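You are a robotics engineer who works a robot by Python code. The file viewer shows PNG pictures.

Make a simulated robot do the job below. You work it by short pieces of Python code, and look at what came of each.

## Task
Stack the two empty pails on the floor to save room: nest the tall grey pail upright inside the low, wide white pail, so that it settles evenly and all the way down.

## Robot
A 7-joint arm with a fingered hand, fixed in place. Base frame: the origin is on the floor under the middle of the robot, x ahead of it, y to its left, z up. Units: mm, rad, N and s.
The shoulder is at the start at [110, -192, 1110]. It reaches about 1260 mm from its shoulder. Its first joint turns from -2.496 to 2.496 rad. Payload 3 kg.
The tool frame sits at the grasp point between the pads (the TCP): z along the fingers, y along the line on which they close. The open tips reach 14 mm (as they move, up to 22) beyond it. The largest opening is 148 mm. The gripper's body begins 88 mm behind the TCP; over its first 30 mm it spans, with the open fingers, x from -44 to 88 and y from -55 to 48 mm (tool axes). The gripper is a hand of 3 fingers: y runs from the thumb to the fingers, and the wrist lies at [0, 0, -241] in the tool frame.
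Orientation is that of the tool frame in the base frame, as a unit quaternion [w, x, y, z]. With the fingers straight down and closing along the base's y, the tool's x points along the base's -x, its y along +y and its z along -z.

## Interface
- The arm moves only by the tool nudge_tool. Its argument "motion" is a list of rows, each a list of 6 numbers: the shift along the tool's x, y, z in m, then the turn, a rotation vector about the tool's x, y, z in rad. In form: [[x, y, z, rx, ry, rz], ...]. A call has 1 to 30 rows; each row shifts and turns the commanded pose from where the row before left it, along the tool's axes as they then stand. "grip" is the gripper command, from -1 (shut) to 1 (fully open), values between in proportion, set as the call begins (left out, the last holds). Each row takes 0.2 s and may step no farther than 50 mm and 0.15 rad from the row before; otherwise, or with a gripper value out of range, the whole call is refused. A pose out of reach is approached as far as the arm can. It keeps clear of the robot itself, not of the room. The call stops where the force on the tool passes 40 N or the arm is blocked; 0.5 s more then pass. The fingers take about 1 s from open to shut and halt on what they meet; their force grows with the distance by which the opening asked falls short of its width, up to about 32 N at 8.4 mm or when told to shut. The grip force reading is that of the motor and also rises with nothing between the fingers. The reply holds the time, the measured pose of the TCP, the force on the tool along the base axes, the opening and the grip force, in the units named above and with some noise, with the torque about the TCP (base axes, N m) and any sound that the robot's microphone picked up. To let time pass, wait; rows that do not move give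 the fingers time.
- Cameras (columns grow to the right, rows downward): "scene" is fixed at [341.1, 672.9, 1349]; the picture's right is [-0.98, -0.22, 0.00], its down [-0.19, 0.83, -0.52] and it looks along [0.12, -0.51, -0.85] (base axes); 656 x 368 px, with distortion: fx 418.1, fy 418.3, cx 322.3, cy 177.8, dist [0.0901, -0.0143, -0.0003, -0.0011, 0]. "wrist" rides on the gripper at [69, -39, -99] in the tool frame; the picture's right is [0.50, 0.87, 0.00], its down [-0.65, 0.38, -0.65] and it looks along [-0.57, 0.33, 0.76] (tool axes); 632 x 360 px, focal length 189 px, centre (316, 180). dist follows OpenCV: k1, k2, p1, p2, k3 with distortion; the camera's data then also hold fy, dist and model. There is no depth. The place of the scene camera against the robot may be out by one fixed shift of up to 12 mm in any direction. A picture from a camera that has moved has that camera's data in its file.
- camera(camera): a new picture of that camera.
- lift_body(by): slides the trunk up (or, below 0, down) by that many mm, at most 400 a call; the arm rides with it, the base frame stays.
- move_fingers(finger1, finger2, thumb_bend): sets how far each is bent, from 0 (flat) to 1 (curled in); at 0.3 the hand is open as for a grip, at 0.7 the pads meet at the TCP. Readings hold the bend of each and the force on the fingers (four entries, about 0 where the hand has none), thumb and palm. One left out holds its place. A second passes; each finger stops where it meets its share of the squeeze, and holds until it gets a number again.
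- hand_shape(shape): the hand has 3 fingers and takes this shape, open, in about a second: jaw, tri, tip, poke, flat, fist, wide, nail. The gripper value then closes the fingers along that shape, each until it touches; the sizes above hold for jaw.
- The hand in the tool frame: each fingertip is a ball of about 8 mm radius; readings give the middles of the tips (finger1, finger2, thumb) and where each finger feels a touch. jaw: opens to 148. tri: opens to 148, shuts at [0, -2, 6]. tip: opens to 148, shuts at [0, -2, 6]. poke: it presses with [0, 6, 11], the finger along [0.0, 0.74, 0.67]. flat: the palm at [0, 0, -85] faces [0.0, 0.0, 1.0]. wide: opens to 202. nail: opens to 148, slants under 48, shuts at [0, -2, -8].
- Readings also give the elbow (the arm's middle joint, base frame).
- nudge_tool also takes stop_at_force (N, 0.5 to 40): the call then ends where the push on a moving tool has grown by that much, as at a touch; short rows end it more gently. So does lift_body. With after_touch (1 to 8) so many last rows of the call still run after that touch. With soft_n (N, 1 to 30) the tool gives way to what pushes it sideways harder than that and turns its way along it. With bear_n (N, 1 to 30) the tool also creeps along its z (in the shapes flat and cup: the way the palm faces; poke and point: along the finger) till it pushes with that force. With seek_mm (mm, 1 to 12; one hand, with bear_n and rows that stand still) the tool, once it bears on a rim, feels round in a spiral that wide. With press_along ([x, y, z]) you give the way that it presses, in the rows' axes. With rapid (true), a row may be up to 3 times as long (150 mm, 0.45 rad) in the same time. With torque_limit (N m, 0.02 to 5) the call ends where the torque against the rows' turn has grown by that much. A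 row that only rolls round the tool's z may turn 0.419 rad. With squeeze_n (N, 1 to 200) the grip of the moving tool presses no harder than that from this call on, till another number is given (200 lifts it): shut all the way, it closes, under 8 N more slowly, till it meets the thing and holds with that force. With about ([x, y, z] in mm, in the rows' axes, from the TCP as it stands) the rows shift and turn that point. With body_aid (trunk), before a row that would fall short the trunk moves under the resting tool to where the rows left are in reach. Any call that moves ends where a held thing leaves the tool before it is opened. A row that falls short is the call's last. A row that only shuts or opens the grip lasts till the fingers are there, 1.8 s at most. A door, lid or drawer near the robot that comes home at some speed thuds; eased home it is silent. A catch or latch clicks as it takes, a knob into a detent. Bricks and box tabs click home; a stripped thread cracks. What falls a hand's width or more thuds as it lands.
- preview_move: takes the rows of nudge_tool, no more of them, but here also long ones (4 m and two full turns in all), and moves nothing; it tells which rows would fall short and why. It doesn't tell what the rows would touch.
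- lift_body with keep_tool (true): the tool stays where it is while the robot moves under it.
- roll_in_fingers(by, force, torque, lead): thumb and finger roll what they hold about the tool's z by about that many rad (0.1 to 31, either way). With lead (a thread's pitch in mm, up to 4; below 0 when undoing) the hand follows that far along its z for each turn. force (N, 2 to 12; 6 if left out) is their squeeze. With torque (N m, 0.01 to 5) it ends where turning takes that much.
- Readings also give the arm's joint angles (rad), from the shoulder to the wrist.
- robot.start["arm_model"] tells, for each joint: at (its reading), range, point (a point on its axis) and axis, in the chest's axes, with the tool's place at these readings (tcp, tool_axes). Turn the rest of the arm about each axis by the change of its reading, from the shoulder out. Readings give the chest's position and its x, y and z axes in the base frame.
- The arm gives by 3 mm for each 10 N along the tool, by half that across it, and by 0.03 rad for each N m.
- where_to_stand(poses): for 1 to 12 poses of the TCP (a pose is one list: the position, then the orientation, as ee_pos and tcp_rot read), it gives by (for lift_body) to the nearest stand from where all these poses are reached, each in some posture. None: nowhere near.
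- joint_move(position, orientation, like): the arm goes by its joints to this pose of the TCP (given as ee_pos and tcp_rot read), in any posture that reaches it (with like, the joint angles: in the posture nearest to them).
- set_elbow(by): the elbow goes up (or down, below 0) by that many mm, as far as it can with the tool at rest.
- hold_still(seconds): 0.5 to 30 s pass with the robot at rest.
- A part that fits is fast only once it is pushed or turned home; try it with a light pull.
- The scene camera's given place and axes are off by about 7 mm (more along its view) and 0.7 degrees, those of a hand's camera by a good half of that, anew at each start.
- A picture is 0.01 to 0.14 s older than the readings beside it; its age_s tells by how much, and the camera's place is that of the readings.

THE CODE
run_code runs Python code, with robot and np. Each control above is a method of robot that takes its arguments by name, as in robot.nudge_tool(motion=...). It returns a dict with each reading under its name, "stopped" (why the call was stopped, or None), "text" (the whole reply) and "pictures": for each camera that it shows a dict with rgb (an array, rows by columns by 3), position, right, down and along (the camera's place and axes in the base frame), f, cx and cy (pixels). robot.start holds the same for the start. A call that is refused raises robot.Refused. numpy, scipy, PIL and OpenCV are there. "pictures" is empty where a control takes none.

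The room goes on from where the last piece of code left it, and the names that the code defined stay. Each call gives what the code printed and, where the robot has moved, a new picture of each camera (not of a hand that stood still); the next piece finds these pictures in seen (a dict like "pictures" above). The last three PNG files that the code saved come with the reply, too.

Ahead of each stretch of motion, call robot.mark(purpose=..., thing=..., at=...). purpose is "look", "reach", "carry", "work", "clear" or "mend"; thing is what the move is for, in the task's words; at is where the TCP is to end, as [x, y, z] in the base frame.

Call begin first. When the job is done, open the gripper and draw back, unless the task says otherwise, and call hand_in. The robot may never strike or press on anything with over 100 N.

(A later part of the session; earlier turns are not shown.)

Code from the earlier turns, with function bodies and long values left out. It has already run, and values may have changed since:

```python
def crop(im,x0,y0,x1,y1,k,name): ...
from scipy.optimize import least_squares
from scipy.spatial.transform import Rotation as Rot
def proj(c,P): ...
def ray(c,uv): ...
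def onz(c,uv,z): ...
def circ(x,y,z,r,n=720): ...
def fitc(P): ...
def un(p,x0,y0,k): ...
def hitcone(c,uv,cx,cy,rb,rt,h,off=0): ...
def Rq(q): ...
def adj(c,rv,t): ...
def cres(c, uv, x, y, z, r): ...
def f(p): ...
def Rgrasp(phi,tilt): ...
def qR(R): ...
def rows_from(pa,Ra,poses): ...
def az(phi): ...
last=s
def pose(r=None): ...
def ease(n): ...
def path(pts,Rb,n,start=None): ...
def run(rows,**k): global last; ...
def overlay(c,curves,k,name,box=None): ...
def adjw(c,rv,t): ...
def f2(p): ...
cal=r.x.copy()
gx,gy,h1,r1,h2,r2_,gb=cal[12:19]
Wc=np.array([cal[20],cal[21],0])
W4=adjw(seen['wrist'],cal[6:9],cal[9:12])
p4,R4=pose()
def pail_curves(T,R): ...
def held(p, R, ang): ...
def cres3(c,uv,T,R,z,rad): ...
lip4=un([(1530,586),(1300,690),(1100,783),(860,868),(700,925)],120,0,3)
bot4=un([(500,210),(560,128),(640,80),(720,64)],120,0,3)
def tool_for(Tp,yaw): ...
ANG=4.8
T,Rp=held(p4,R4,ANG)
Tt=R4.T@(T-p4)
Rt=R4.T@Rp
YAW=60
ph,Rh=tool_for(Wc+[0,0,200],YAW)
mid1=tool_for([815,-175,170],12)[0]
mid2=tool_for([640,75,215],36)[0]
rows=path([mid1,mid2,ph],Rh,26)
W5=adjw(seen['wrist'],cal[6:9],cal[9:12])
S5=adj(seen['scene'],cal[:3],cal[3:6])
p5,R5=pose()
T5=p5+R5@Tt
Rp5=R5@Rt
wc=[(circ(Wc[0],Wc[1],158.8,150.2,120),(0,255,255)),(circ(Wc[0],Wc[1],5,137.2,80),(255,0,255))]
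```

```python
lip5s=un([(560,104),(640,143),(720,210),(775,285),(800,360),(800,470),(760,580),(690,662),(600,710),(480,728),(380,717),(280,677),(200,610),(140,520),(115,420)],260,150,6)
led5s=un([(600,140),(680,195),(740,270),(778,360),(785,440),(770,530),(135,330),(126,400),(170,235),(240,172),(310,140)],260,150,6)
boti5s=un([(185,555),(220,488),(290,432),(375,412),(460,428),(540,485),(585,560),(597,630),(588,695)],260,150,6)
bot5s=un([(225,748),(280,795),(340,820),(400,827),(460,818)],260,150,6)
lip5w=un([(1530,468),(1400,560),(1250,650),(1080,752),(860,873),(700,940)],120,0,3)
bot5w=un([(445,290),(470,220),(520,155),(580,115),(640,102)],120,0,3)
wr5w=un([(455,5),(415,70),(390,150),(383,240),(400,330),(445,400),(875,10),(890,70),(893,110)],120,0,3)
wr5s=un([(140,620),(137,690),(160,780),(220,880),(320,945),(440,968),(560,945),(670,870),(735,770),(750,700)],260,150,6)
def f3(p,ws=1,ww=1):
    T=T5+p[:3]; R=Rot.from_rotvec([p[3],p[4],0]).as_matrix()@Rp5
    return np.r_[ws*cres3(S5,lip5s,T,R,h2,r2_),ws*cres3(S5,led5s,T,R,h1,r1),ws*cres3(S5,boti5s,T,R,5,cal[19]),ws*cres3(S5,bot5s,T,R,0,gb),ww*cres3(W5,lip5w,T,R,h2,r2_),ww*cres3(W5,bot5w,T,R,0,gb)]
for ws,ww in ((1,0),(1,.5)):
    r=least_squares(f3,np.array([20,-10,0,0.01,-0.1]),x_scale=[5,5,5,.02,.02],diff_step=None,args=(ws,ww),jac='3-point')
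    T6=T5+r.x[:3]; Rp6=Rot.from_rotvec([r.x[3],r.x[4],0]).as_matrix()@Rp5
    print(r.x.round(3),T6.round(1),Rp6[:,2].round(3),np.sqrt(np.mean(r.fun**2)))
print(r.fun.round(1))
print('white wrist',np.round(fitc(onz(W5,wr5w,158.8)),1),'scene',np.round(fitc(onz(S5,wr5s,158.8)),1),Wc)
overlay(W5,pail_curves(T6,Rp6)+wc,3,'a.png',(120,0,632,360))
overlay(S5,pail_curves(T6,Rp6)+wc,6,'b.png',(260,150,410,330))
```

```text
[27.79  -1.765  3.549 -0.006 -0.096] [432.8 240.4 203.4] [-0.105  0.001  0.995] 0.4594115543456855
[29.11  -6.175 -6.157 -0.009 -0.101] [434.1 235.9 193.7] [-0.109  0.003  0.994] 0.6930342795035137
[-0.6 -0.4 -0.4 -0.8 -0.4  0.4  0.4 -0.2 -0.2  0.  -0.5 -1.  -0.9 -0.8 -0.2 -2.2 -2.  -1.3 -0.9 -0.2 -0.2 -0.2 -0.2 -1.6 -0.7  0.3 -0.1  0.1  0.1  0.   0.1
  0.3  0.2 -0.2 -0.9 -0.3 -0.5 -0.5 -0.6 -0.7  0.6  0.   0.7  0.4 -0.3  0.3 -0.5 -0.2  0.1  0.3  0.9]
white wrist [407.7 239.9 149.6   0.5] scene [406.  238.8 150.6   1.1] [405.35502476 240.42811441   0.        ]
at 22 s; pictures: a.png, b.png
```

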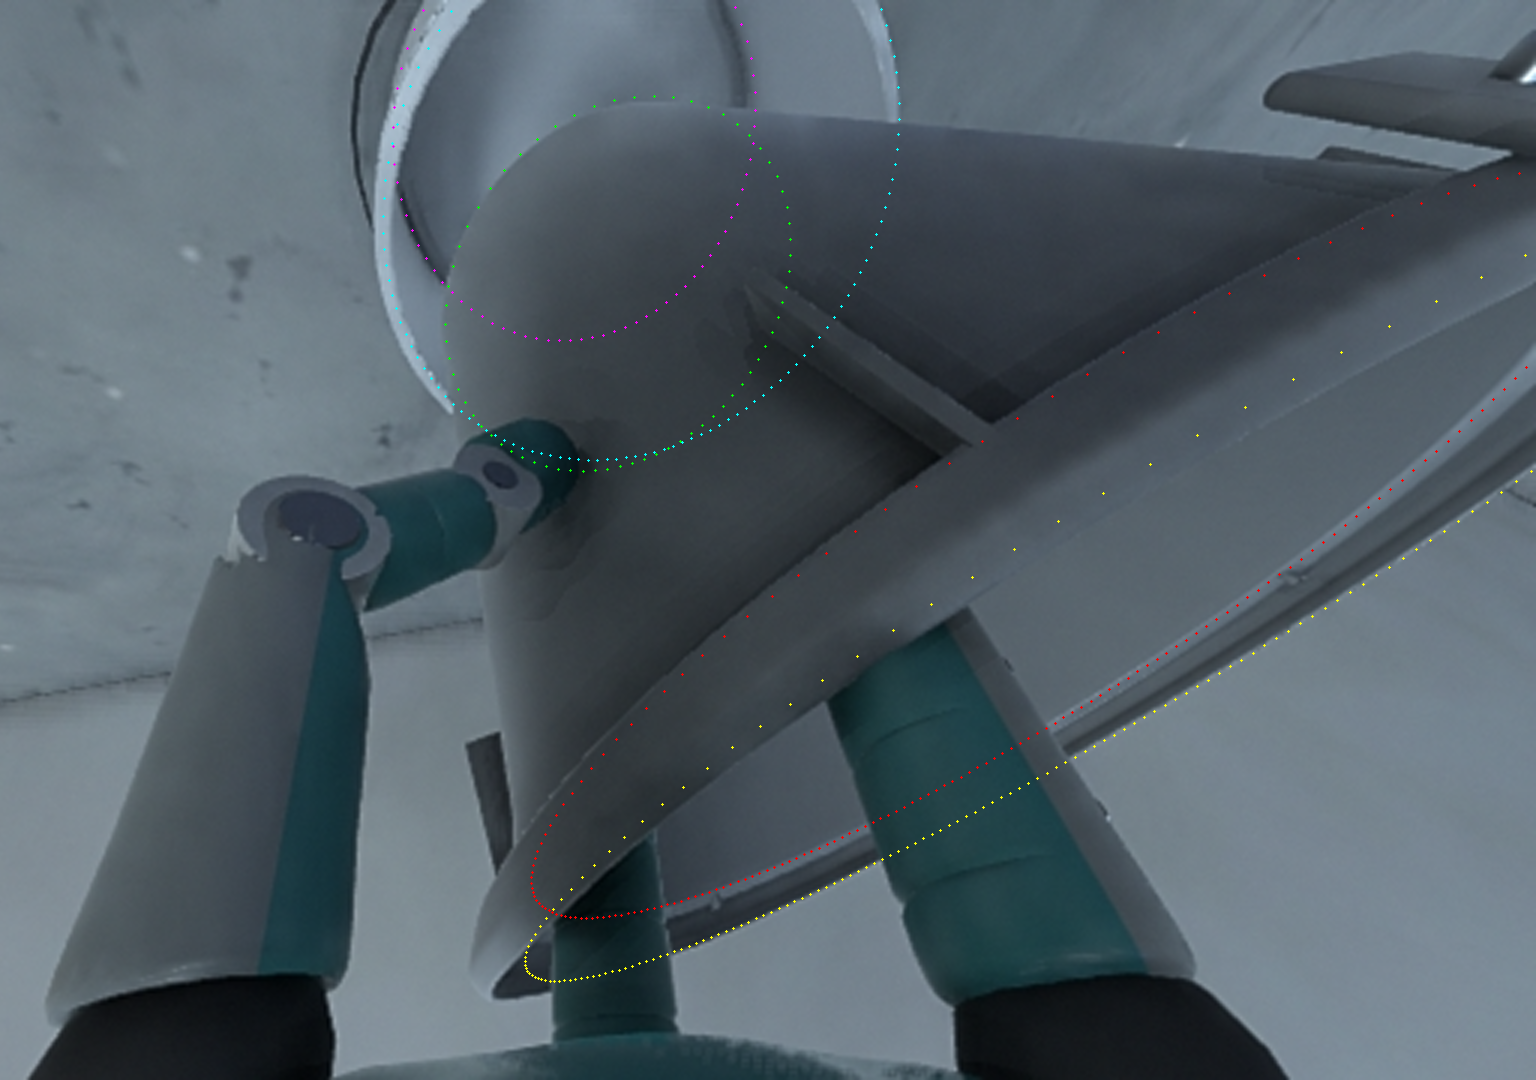

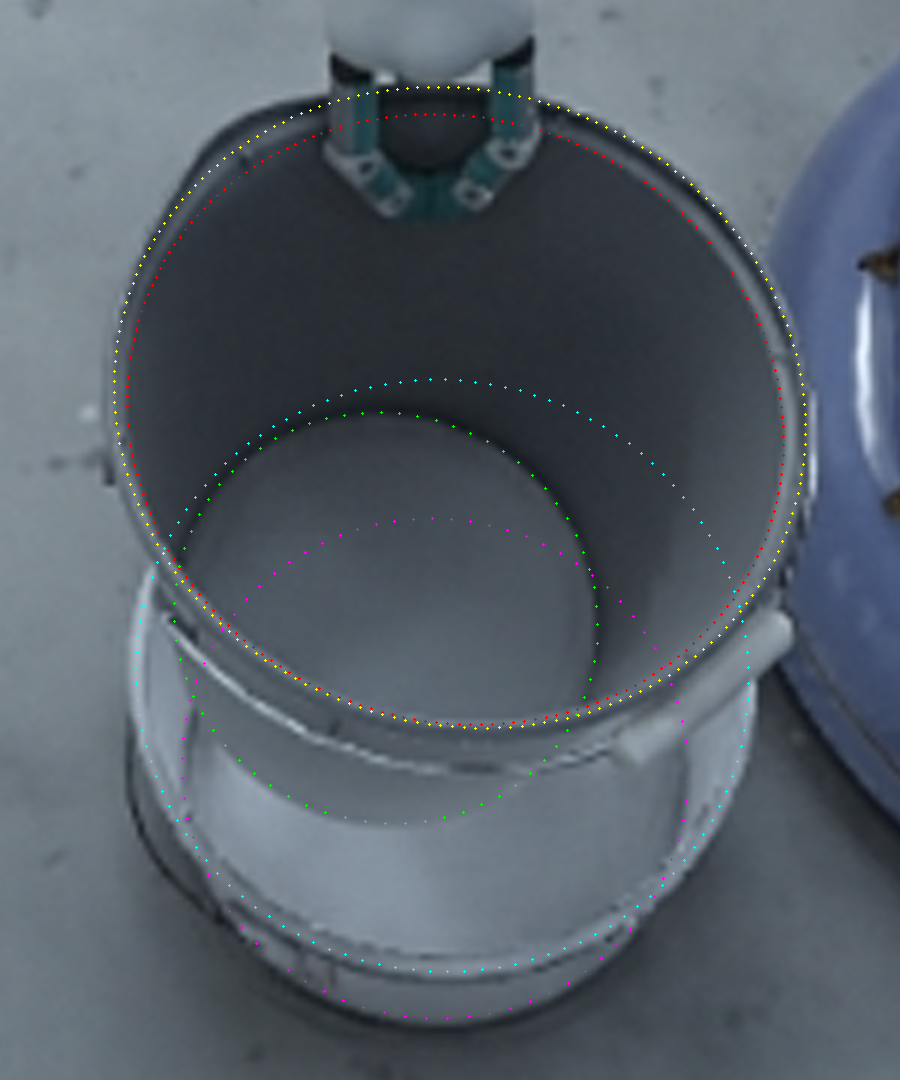

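```python
Wc=np.array([406.3,239.8,0])
def level(T,Rp,p,R,Tgoal):
    ax=np.cross(Rp[:,2],[0,0,1]); Q=Rot.from_rotvec(ax/np.linalg.norm(ax)*np.arcsin(np.linalg.norm(ax))).as_matrix()
    return np.array(Tgoal,float)+Q@(p-T), Q@R
T6b=T6+[0,1,2]
pa,Ra=level(T6b,Rp6,p5,R5,Wc+[0,0,140]); pb,Rb=level(T6b,Rp6,p5,R5,Wc+[0,0,30])
n=12; poses=[]; rv=Rot.from_matrix(R5.T@Rb).as_rotvec()
for u in ease(n):
    w=min(1,u/0.5); w=w*(2-w)
    poses.append((np.r_[p5[:2]+(pb-p5)[:2]*w,p5[2]+(pb[2]-p5[2])*u],R5@Rot.from_rotvec(rv*w).as_matrix()))
rows=rows_from(p5,R5,poses); print(pb, robot.preview_move(motion=rows)['text'])
robot.mark(purpose='carry',thing='tall grey pail',at=[float(v) for v in pb])
run(rows)
```

```text
[440.52336711 128.8629942  233.94752706] every row is in reach
fingertips at the last pose, as now bent (base frame): [[436.0, 125.0, 231.0], [444.0, 127.0, 230.0], [444.0, 114.0, 222.0]]
rows 12 max step 0.0218 0.027
clock: 24.9
ee_pos: [440.9, 125.6, 235.1]
tcp_rot: [-0.076, -0.164, 0.969, 0.168]
wrist_force: [0.2, 0.5, -3.9]
wrist_torque: [-0.54, -0.16, 0.01]
opening: 7.7
gripper_force: 32.0
shape: jaw
bend: [0.72, 0.72, 0.66]
finger forces: [5.6, 6.2, 0.1, 0.0, 36.4, 0.0]
fingertips: [[4.5, -1.0, 3.3], [-4.2, -2.5, 3.9], [-0.1, -16.6, 5.5]]
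touch: [[36.7, 12.1, -44.0], [-35.4, 9.5, -53.2], [-0.1, -13.2, 3.0]]
joint angles: [-0.977, -0.007, 0.431, 0.398, 1.206, -0.475, -0.937]
elbow: [371.5, -184.0, 554.5]
joints allow a turn about the tool's z of: [5.061, -2.094]
trunk travel left (down, up): [-224.0, 666.0]
chest position: [1.1, -0.9, 1024.8]
chest axes: [[1.0, 0.0, -0.0012], [0.0, 1.0, 0.0009], [0.0012, -0.0009, 1.0]]
at 25 s; pictures: scene, wrist
```

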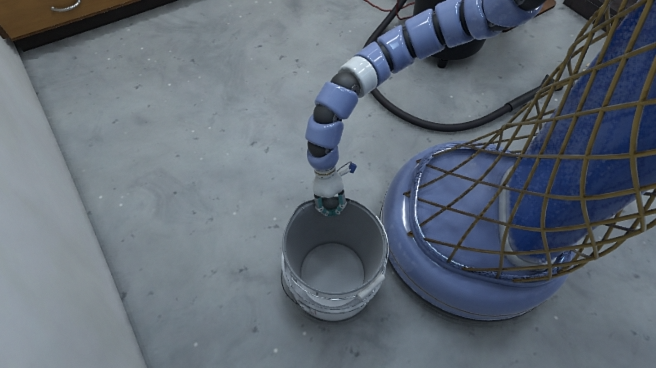

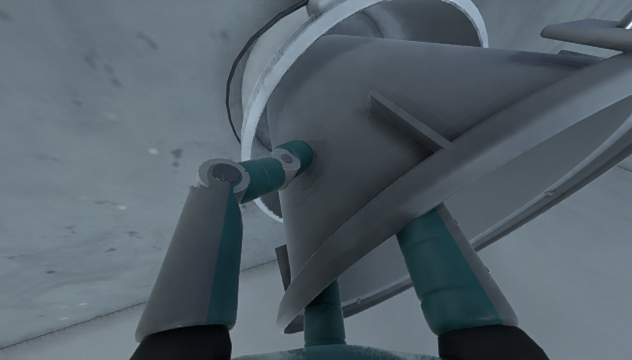

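```python
W7=adjw(seen['wrist'],cal[6:9],cal[9:12]); S7=adj(seen['scene'],cal[:3],cal[3:6]); p7,R7=pose()
Tt=R5.T@(T6b-p5); Rt=R5.T@Rp6
T7=p7+R7@Tt; Rp7=R7@Rt; print(T7.round(1),Rp7[:,2].round(3))
wc=[(circ(Wc[0],Wc[1],158.8,150.2,120),(0,255,255))]
overlay(W7,pail_curves(T7,Rp7)+wc,3,'a.png',(120,0,632,360))
overlay(S7,pail_curves(T7,Rp7)+wc,7,'b.png',(265,185,405,330))
```

```text
[406.9 236.2  30.9] [0.    0.002 1.   ]
at 25 s; pictures: a.png, b.png
```

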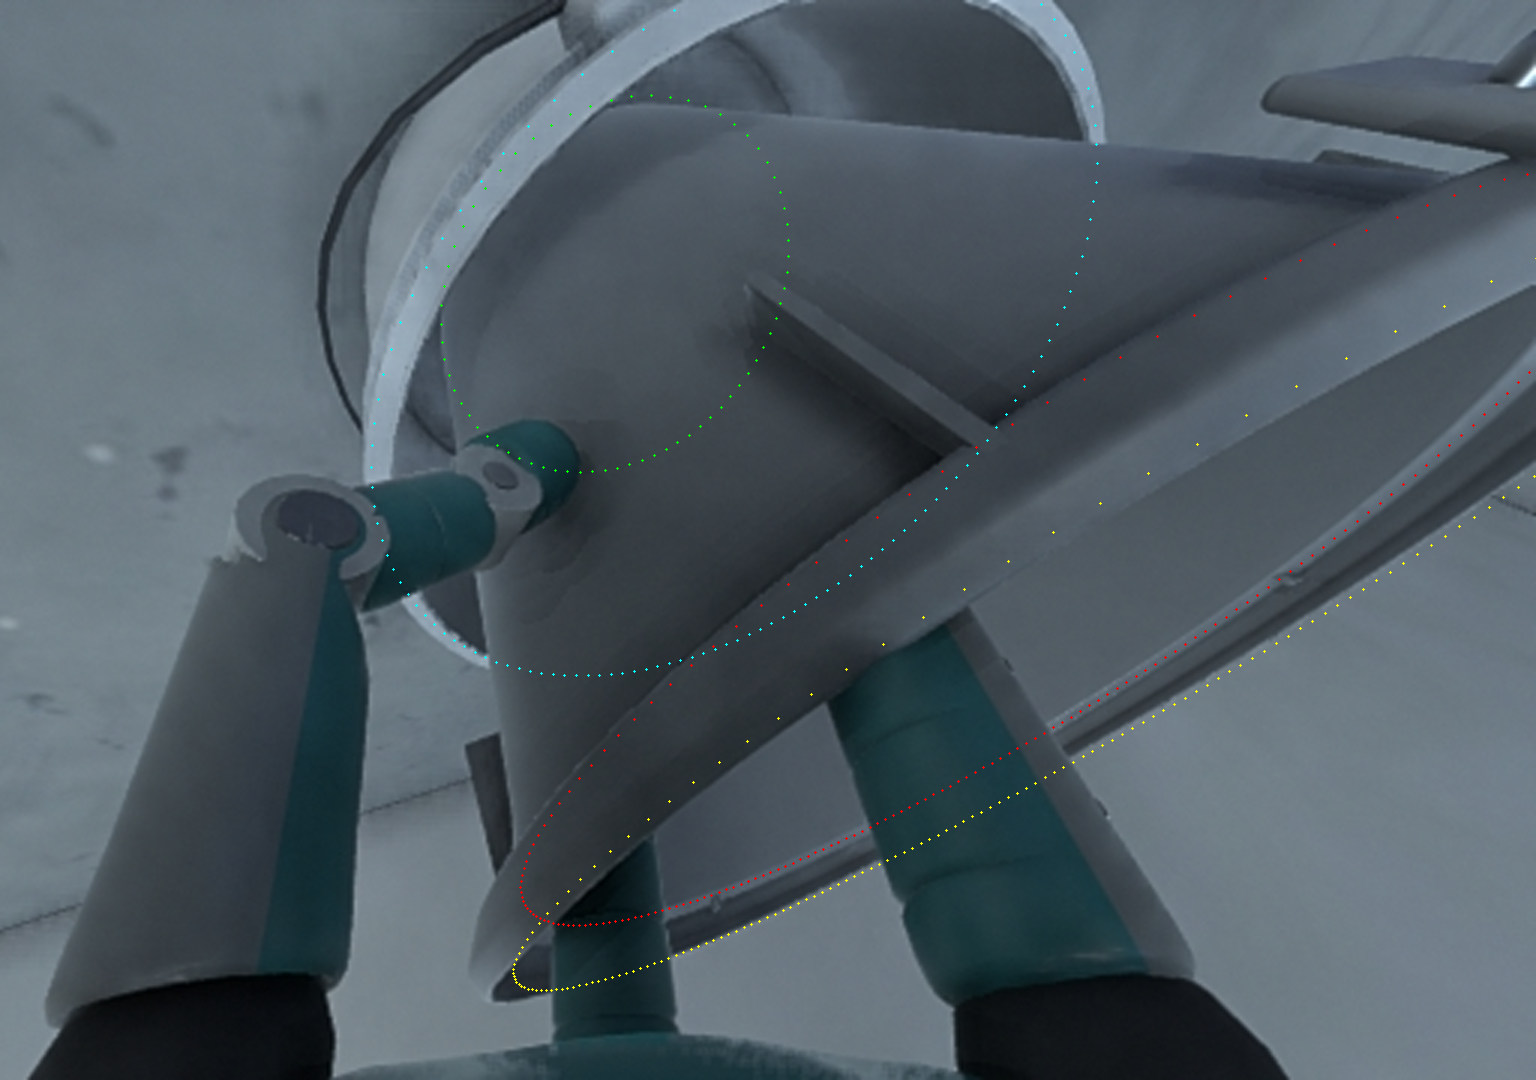

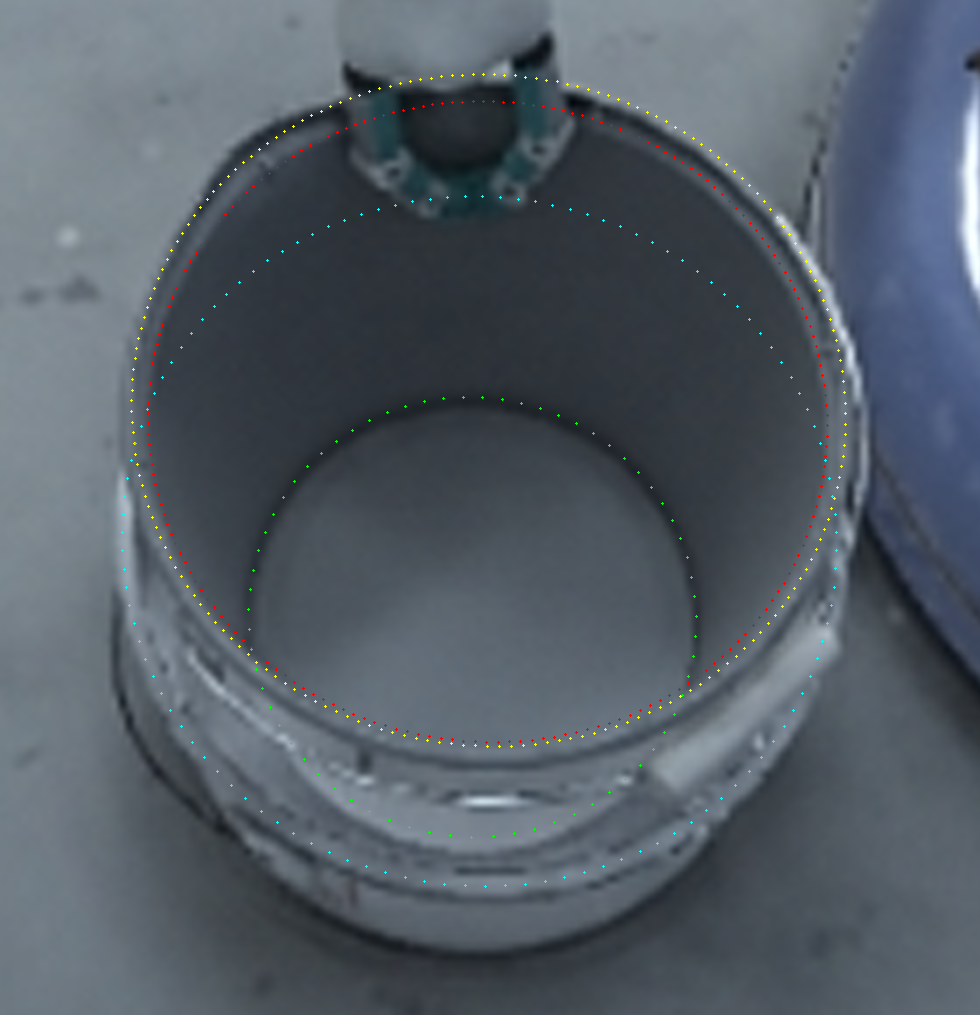

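```python
goal=p7+[0,1.5,-34]
robot.mark(purpose='carry',thing='tall grey pail',at=[float(v) for v in p7+[0,1.5,-28]])
zs=[4,9,14,18,21,23,25,26.5,28,29.5,31,32.5,34]
rows=rows_from(p7,R7,[(p7+[0,1.5*min(1,z/14),-z],R7) for z in zs])
run(rows,stop_at_force=4.0)
```

```text
rows 13 max step 0.005 0.0
clock: 27.3
ee_pos: [441.4, 128.6, 209.6]
tcp_rot: [-0.076, -0.164, 0.969, 0.169]
wrist_force: [-0.8, -0.2, -3.7]
wrist_torque: [-0.45, -0.17, 0.03]
opening: 8.3
gripper_force: 32.0
shape: jaw
bend: [0.72, 0.72, 0.65]
finger forces: [4.8, 6.0, 0.0, 0.0, 37.3, 0.0]
fingertips: [[4.5, -1.0, 3.3], [-4.2, -2.5, 3.9], [-0.1, -16.6, 5.5]]
touch: [[37.8, 11.6, -43.9], [-35.1, 9.8, -53.0], [0.6, -13.3, 2.5]]
joint angles: [-1.014, -0.005, 0.41, 0.375, 1.173, -0.459, -0.988]
elbow: [369.3, -179.3, 543.5]
joints allow a turn about the tool's z of: [5.061, -1.92]
trunk travel left (down, up): [-228.0, 662.0]
chest position: [1.1, -0.9, 1024.8]
chest axes: [[1.0, 0.0, -0.0011], [0.0, 1.0, 0.0009], [0.0011, -0.0009, 1.0]]
stopped in row 9: the force on the tool changed by as much as was asked; the commanded pose now lies on the row's line, as far along as the tool got
at 27 s; pictures: scene, wrist
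```

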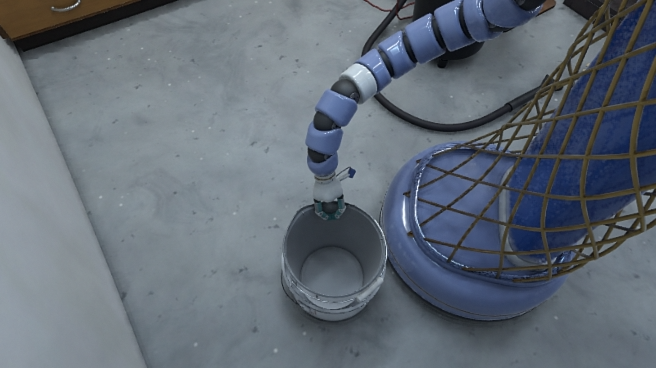

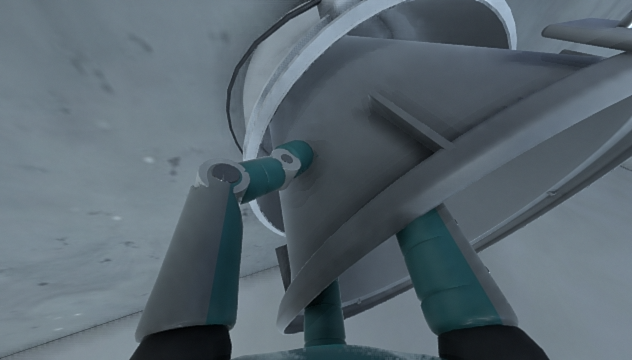

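```python
p8,R8=pose()
robot.mark(purpose='carry',thing='tall grey pail',at=[float(v) for v in p8+[0,0,-2]])
run(rows_from(p8,R8,[(p8+[0,0,-1],R8),(p8+[0,0,-2],R8)])+[[0]*6]*2)
```

```text
rows 4 max step 0.001 0.0
clock: 28.1
ee_pos: [441.7, 128.0, 209.4]
tcp_rot: [-0.076, -0.164, 0.969, 0.167]
wrist_force: [-0.4, 0.1, 3.0]
mean force: [-0.5, -0.82, 2.31]
wrist_torque: [-0.36, -0.27, -0.05]
opening: 8.4
gripper_force: 32.4
shape: jaw
bend: [0.72, 0.72, 0.65]
finger forces: [4.0, 6.0, 0.0, 0.0, 37.1, 0.0]
fingertips: [[5.1, -0.7, 3.2], [-4.2, -2.5, 3.9], [-0.2, -15.3, 6.1]]
touch: [[37.1, 11.0, -43.7], [-34.4, 10.0, -52.7], [-0.4, -12.7, 2.5]]
joint angles: [-1.014, -0.003, 0.408, 0.374, 1.171, -0.461, -0.99]
elbow: [368.4, -175.7, 544.5]
joints allow a turn about the tool's z of: [5.061, -1.92]
trunk travel left (down, up): [-228.0, 662.0]
chest position: [0.8, -1.0, 1024.9]
chest axes: [[1.0, 0.0, -0.0009], [0.0, 1.0, 0.001], [0.0009, -0.001, 1.0]]
at 28 s; pictures: scene, wrist
```

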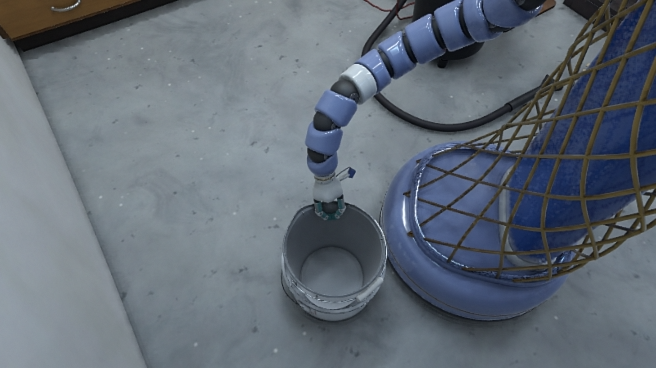

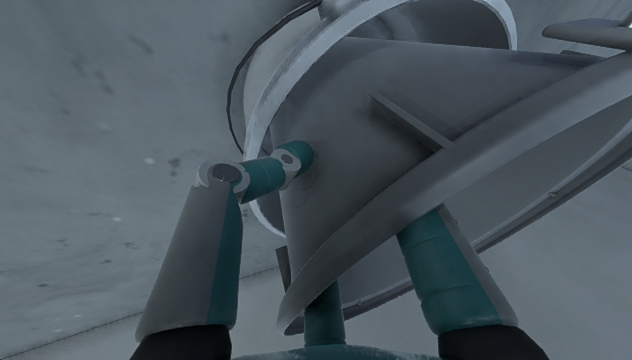

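```python
p9,R9=pose(); inw=-az(290)
end=p9+inw*10+[0,0,190]
robot.mark(purpose='clear',thing='tall grey pail',at=[float(v) for v in end])
run(path([p9+inw*7+[0,0,1]],R9,5),grip=0.05)
if not last['stopped'] and max(last['finger forces'])<0.6 and last['opening']>65:
    run(path([p9+inw*10+[0,0,70],end],R9,10))
```

```text
rows 5 max step 0.0022 0.0
clock: 31.1
ee_pos: [438.2, 133.5, 208.0]
tcp_rot: [-0.079, -0.163, 0.969, 0.168]
wrist_force: [-0.5, 0.2, 0.1]
wrist_torque: [-0.03, 0.0, -0.01]
opening: 77.8
gripper_force: 0.0
shape: jaw
bend: [0.49, 0.49, 0.49]
finger forces: [0.0, 0.0, 0.0, 0.1, 0.0, 0.0]
fingertips: [[41.1, 23.9, 6.0], [-41.0, 23.0, 5.4], [-0.1, -47.2, 4.8]]
joint angles: [-1.023, -0.002, 0.401, 0.372, 1.159, -0.463, -0.986]
elbow: [368.1, -169.5, 543.9]
joints allow a turn about the tool's z of: [4.887, -1.92]
trunk travel left (down, up): [-228.0, 662.0]
chest position: [0.9, -1.0, 1024.8]
chest axes: [[1.0, 0.0, -0.001], [0.0, 1.0, 0.0009], [0.001, -0.0009, 1.0]]
rows 10 max step 0.0296 0.001
clock: 33.6
ee_pos: [437.3, 136.8, 398.6]
tcp_rot: [-0.076, -0.163, 0.969, 0.167]
wrist_force: [-0.1, -0.1, -1.2]
wrist_torque: [0.01, 0.05, 0.02]
opening: 77.7
gripper_force: 0.1
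shape: jaw
bend: [0.49, 0.49, 0.49]
finger forces: [0.0, 0.1, 0.0, 0.0, 0.0, 0.1]
fingertips: [[41.1, 23.9, 6.0], [-41.0, 23.0, 5.4], [-0.1, -47.2, 4.8]]
joint angles: [-0.719, 0.038, 0.511, 0.517, 1.438, -0.571, -0.661]
elbow: [409.3, -194.3, 638.6]
joints allow a turn about the tool's z of: [3.665, -2.269]
trunk travel left (down, up): [-228.0, 662.0]
chest position: [1.0, -1.0, 1025.3]
chest axes: [[1.0, 0.0, -0.0011], [0.0, 1.0, 0.001], [0.0011, -0.001, 1.0]]
at 34 s; pictures: scene, wrist
```

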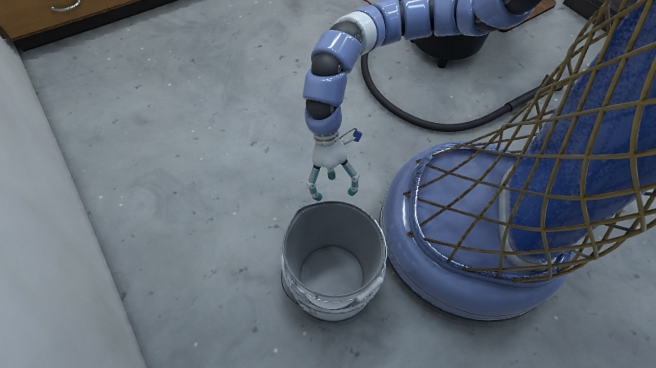

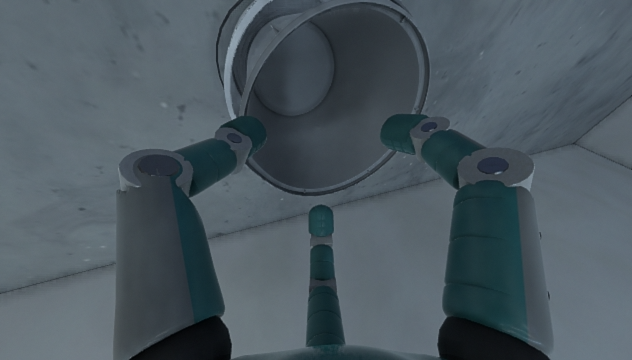

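```python
W9=adjw(seen['wrist'],cal[6:9],cal[9:12]); S9=adj(seen['scene'],cal[:3],cal[3:6])
cur=pail_curves(Wc+[0,0,4],np.eye(3))+wc
overlay(W9,cur,5,'a.png',(200,0,450,210))
overlay(S9,cur,7,'b.png',(265,185,405,330))
crop(S9['rgb'],265,185,405,330,7,'c.png')
```

```text
at 34 s; pictures: a.png, b.png, c.png
```

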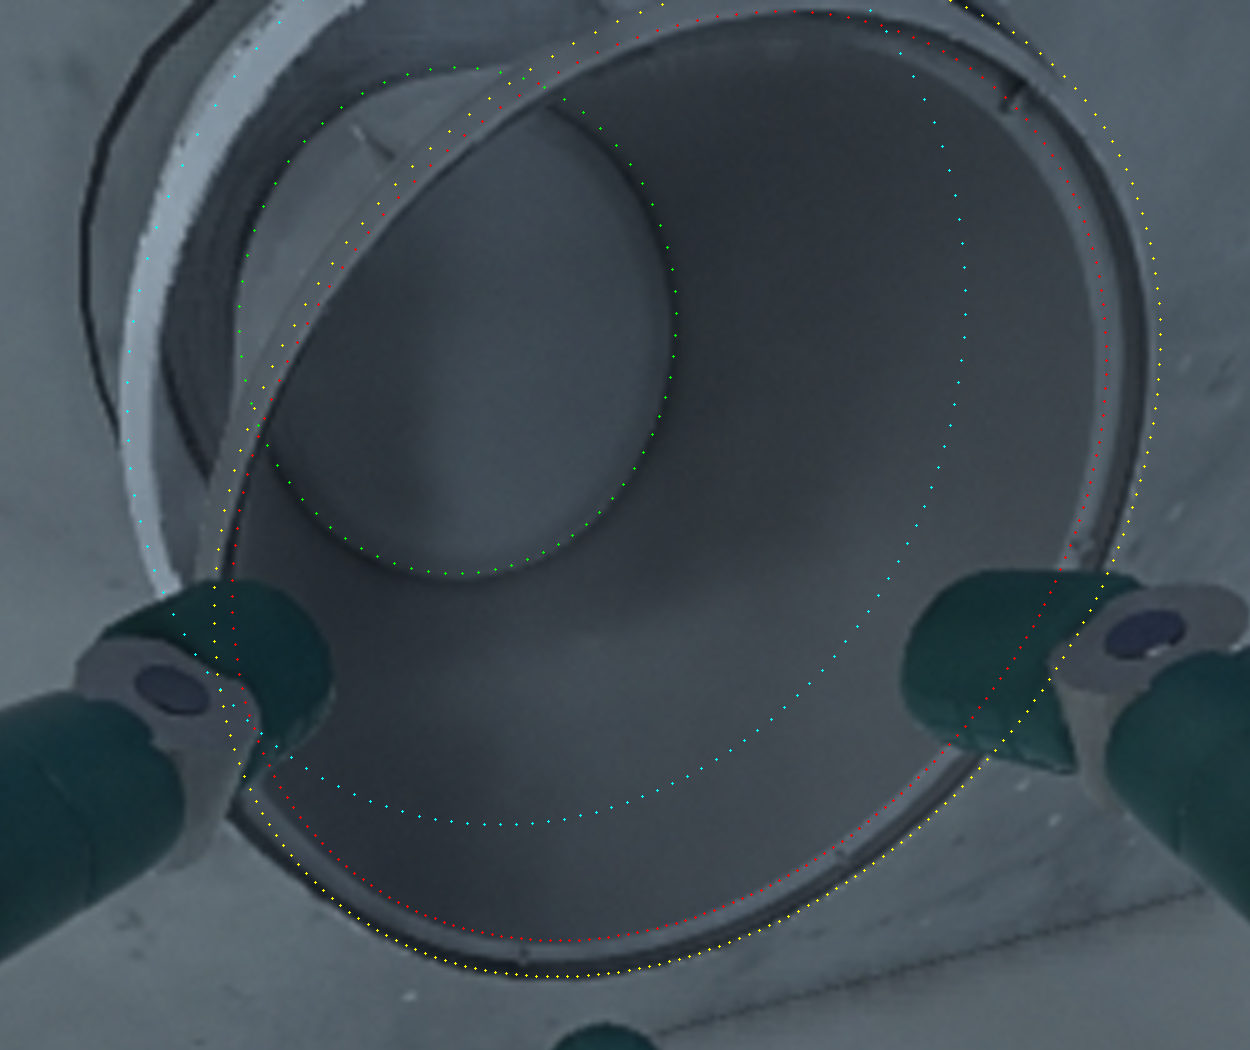

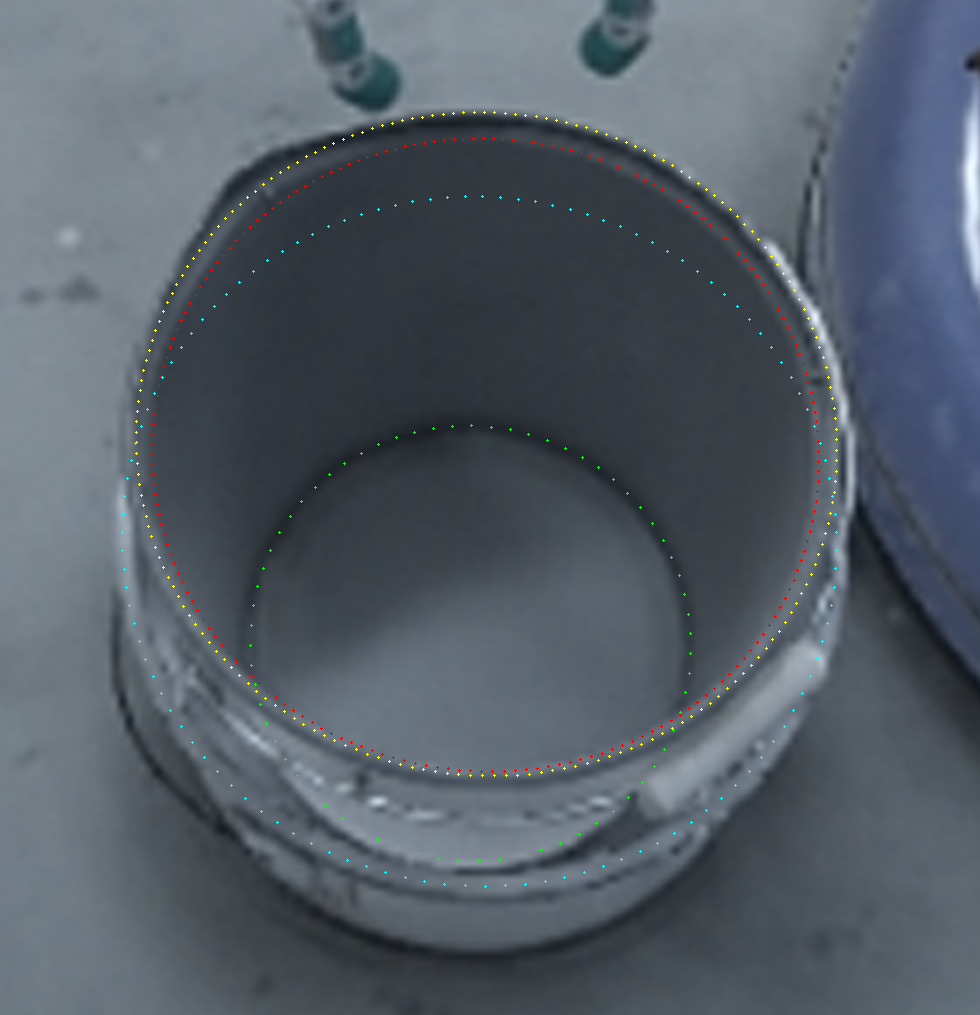

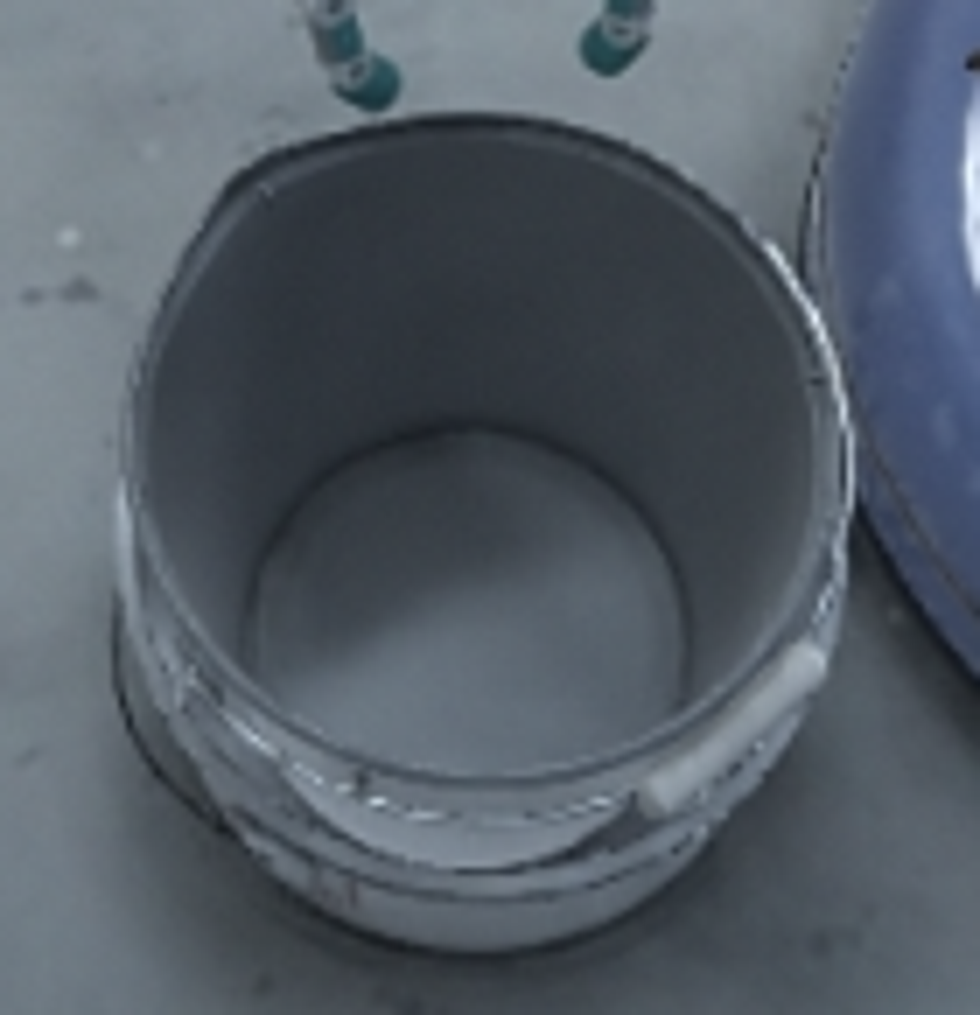

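Request:
hand_in()

```text
Handed in.
```

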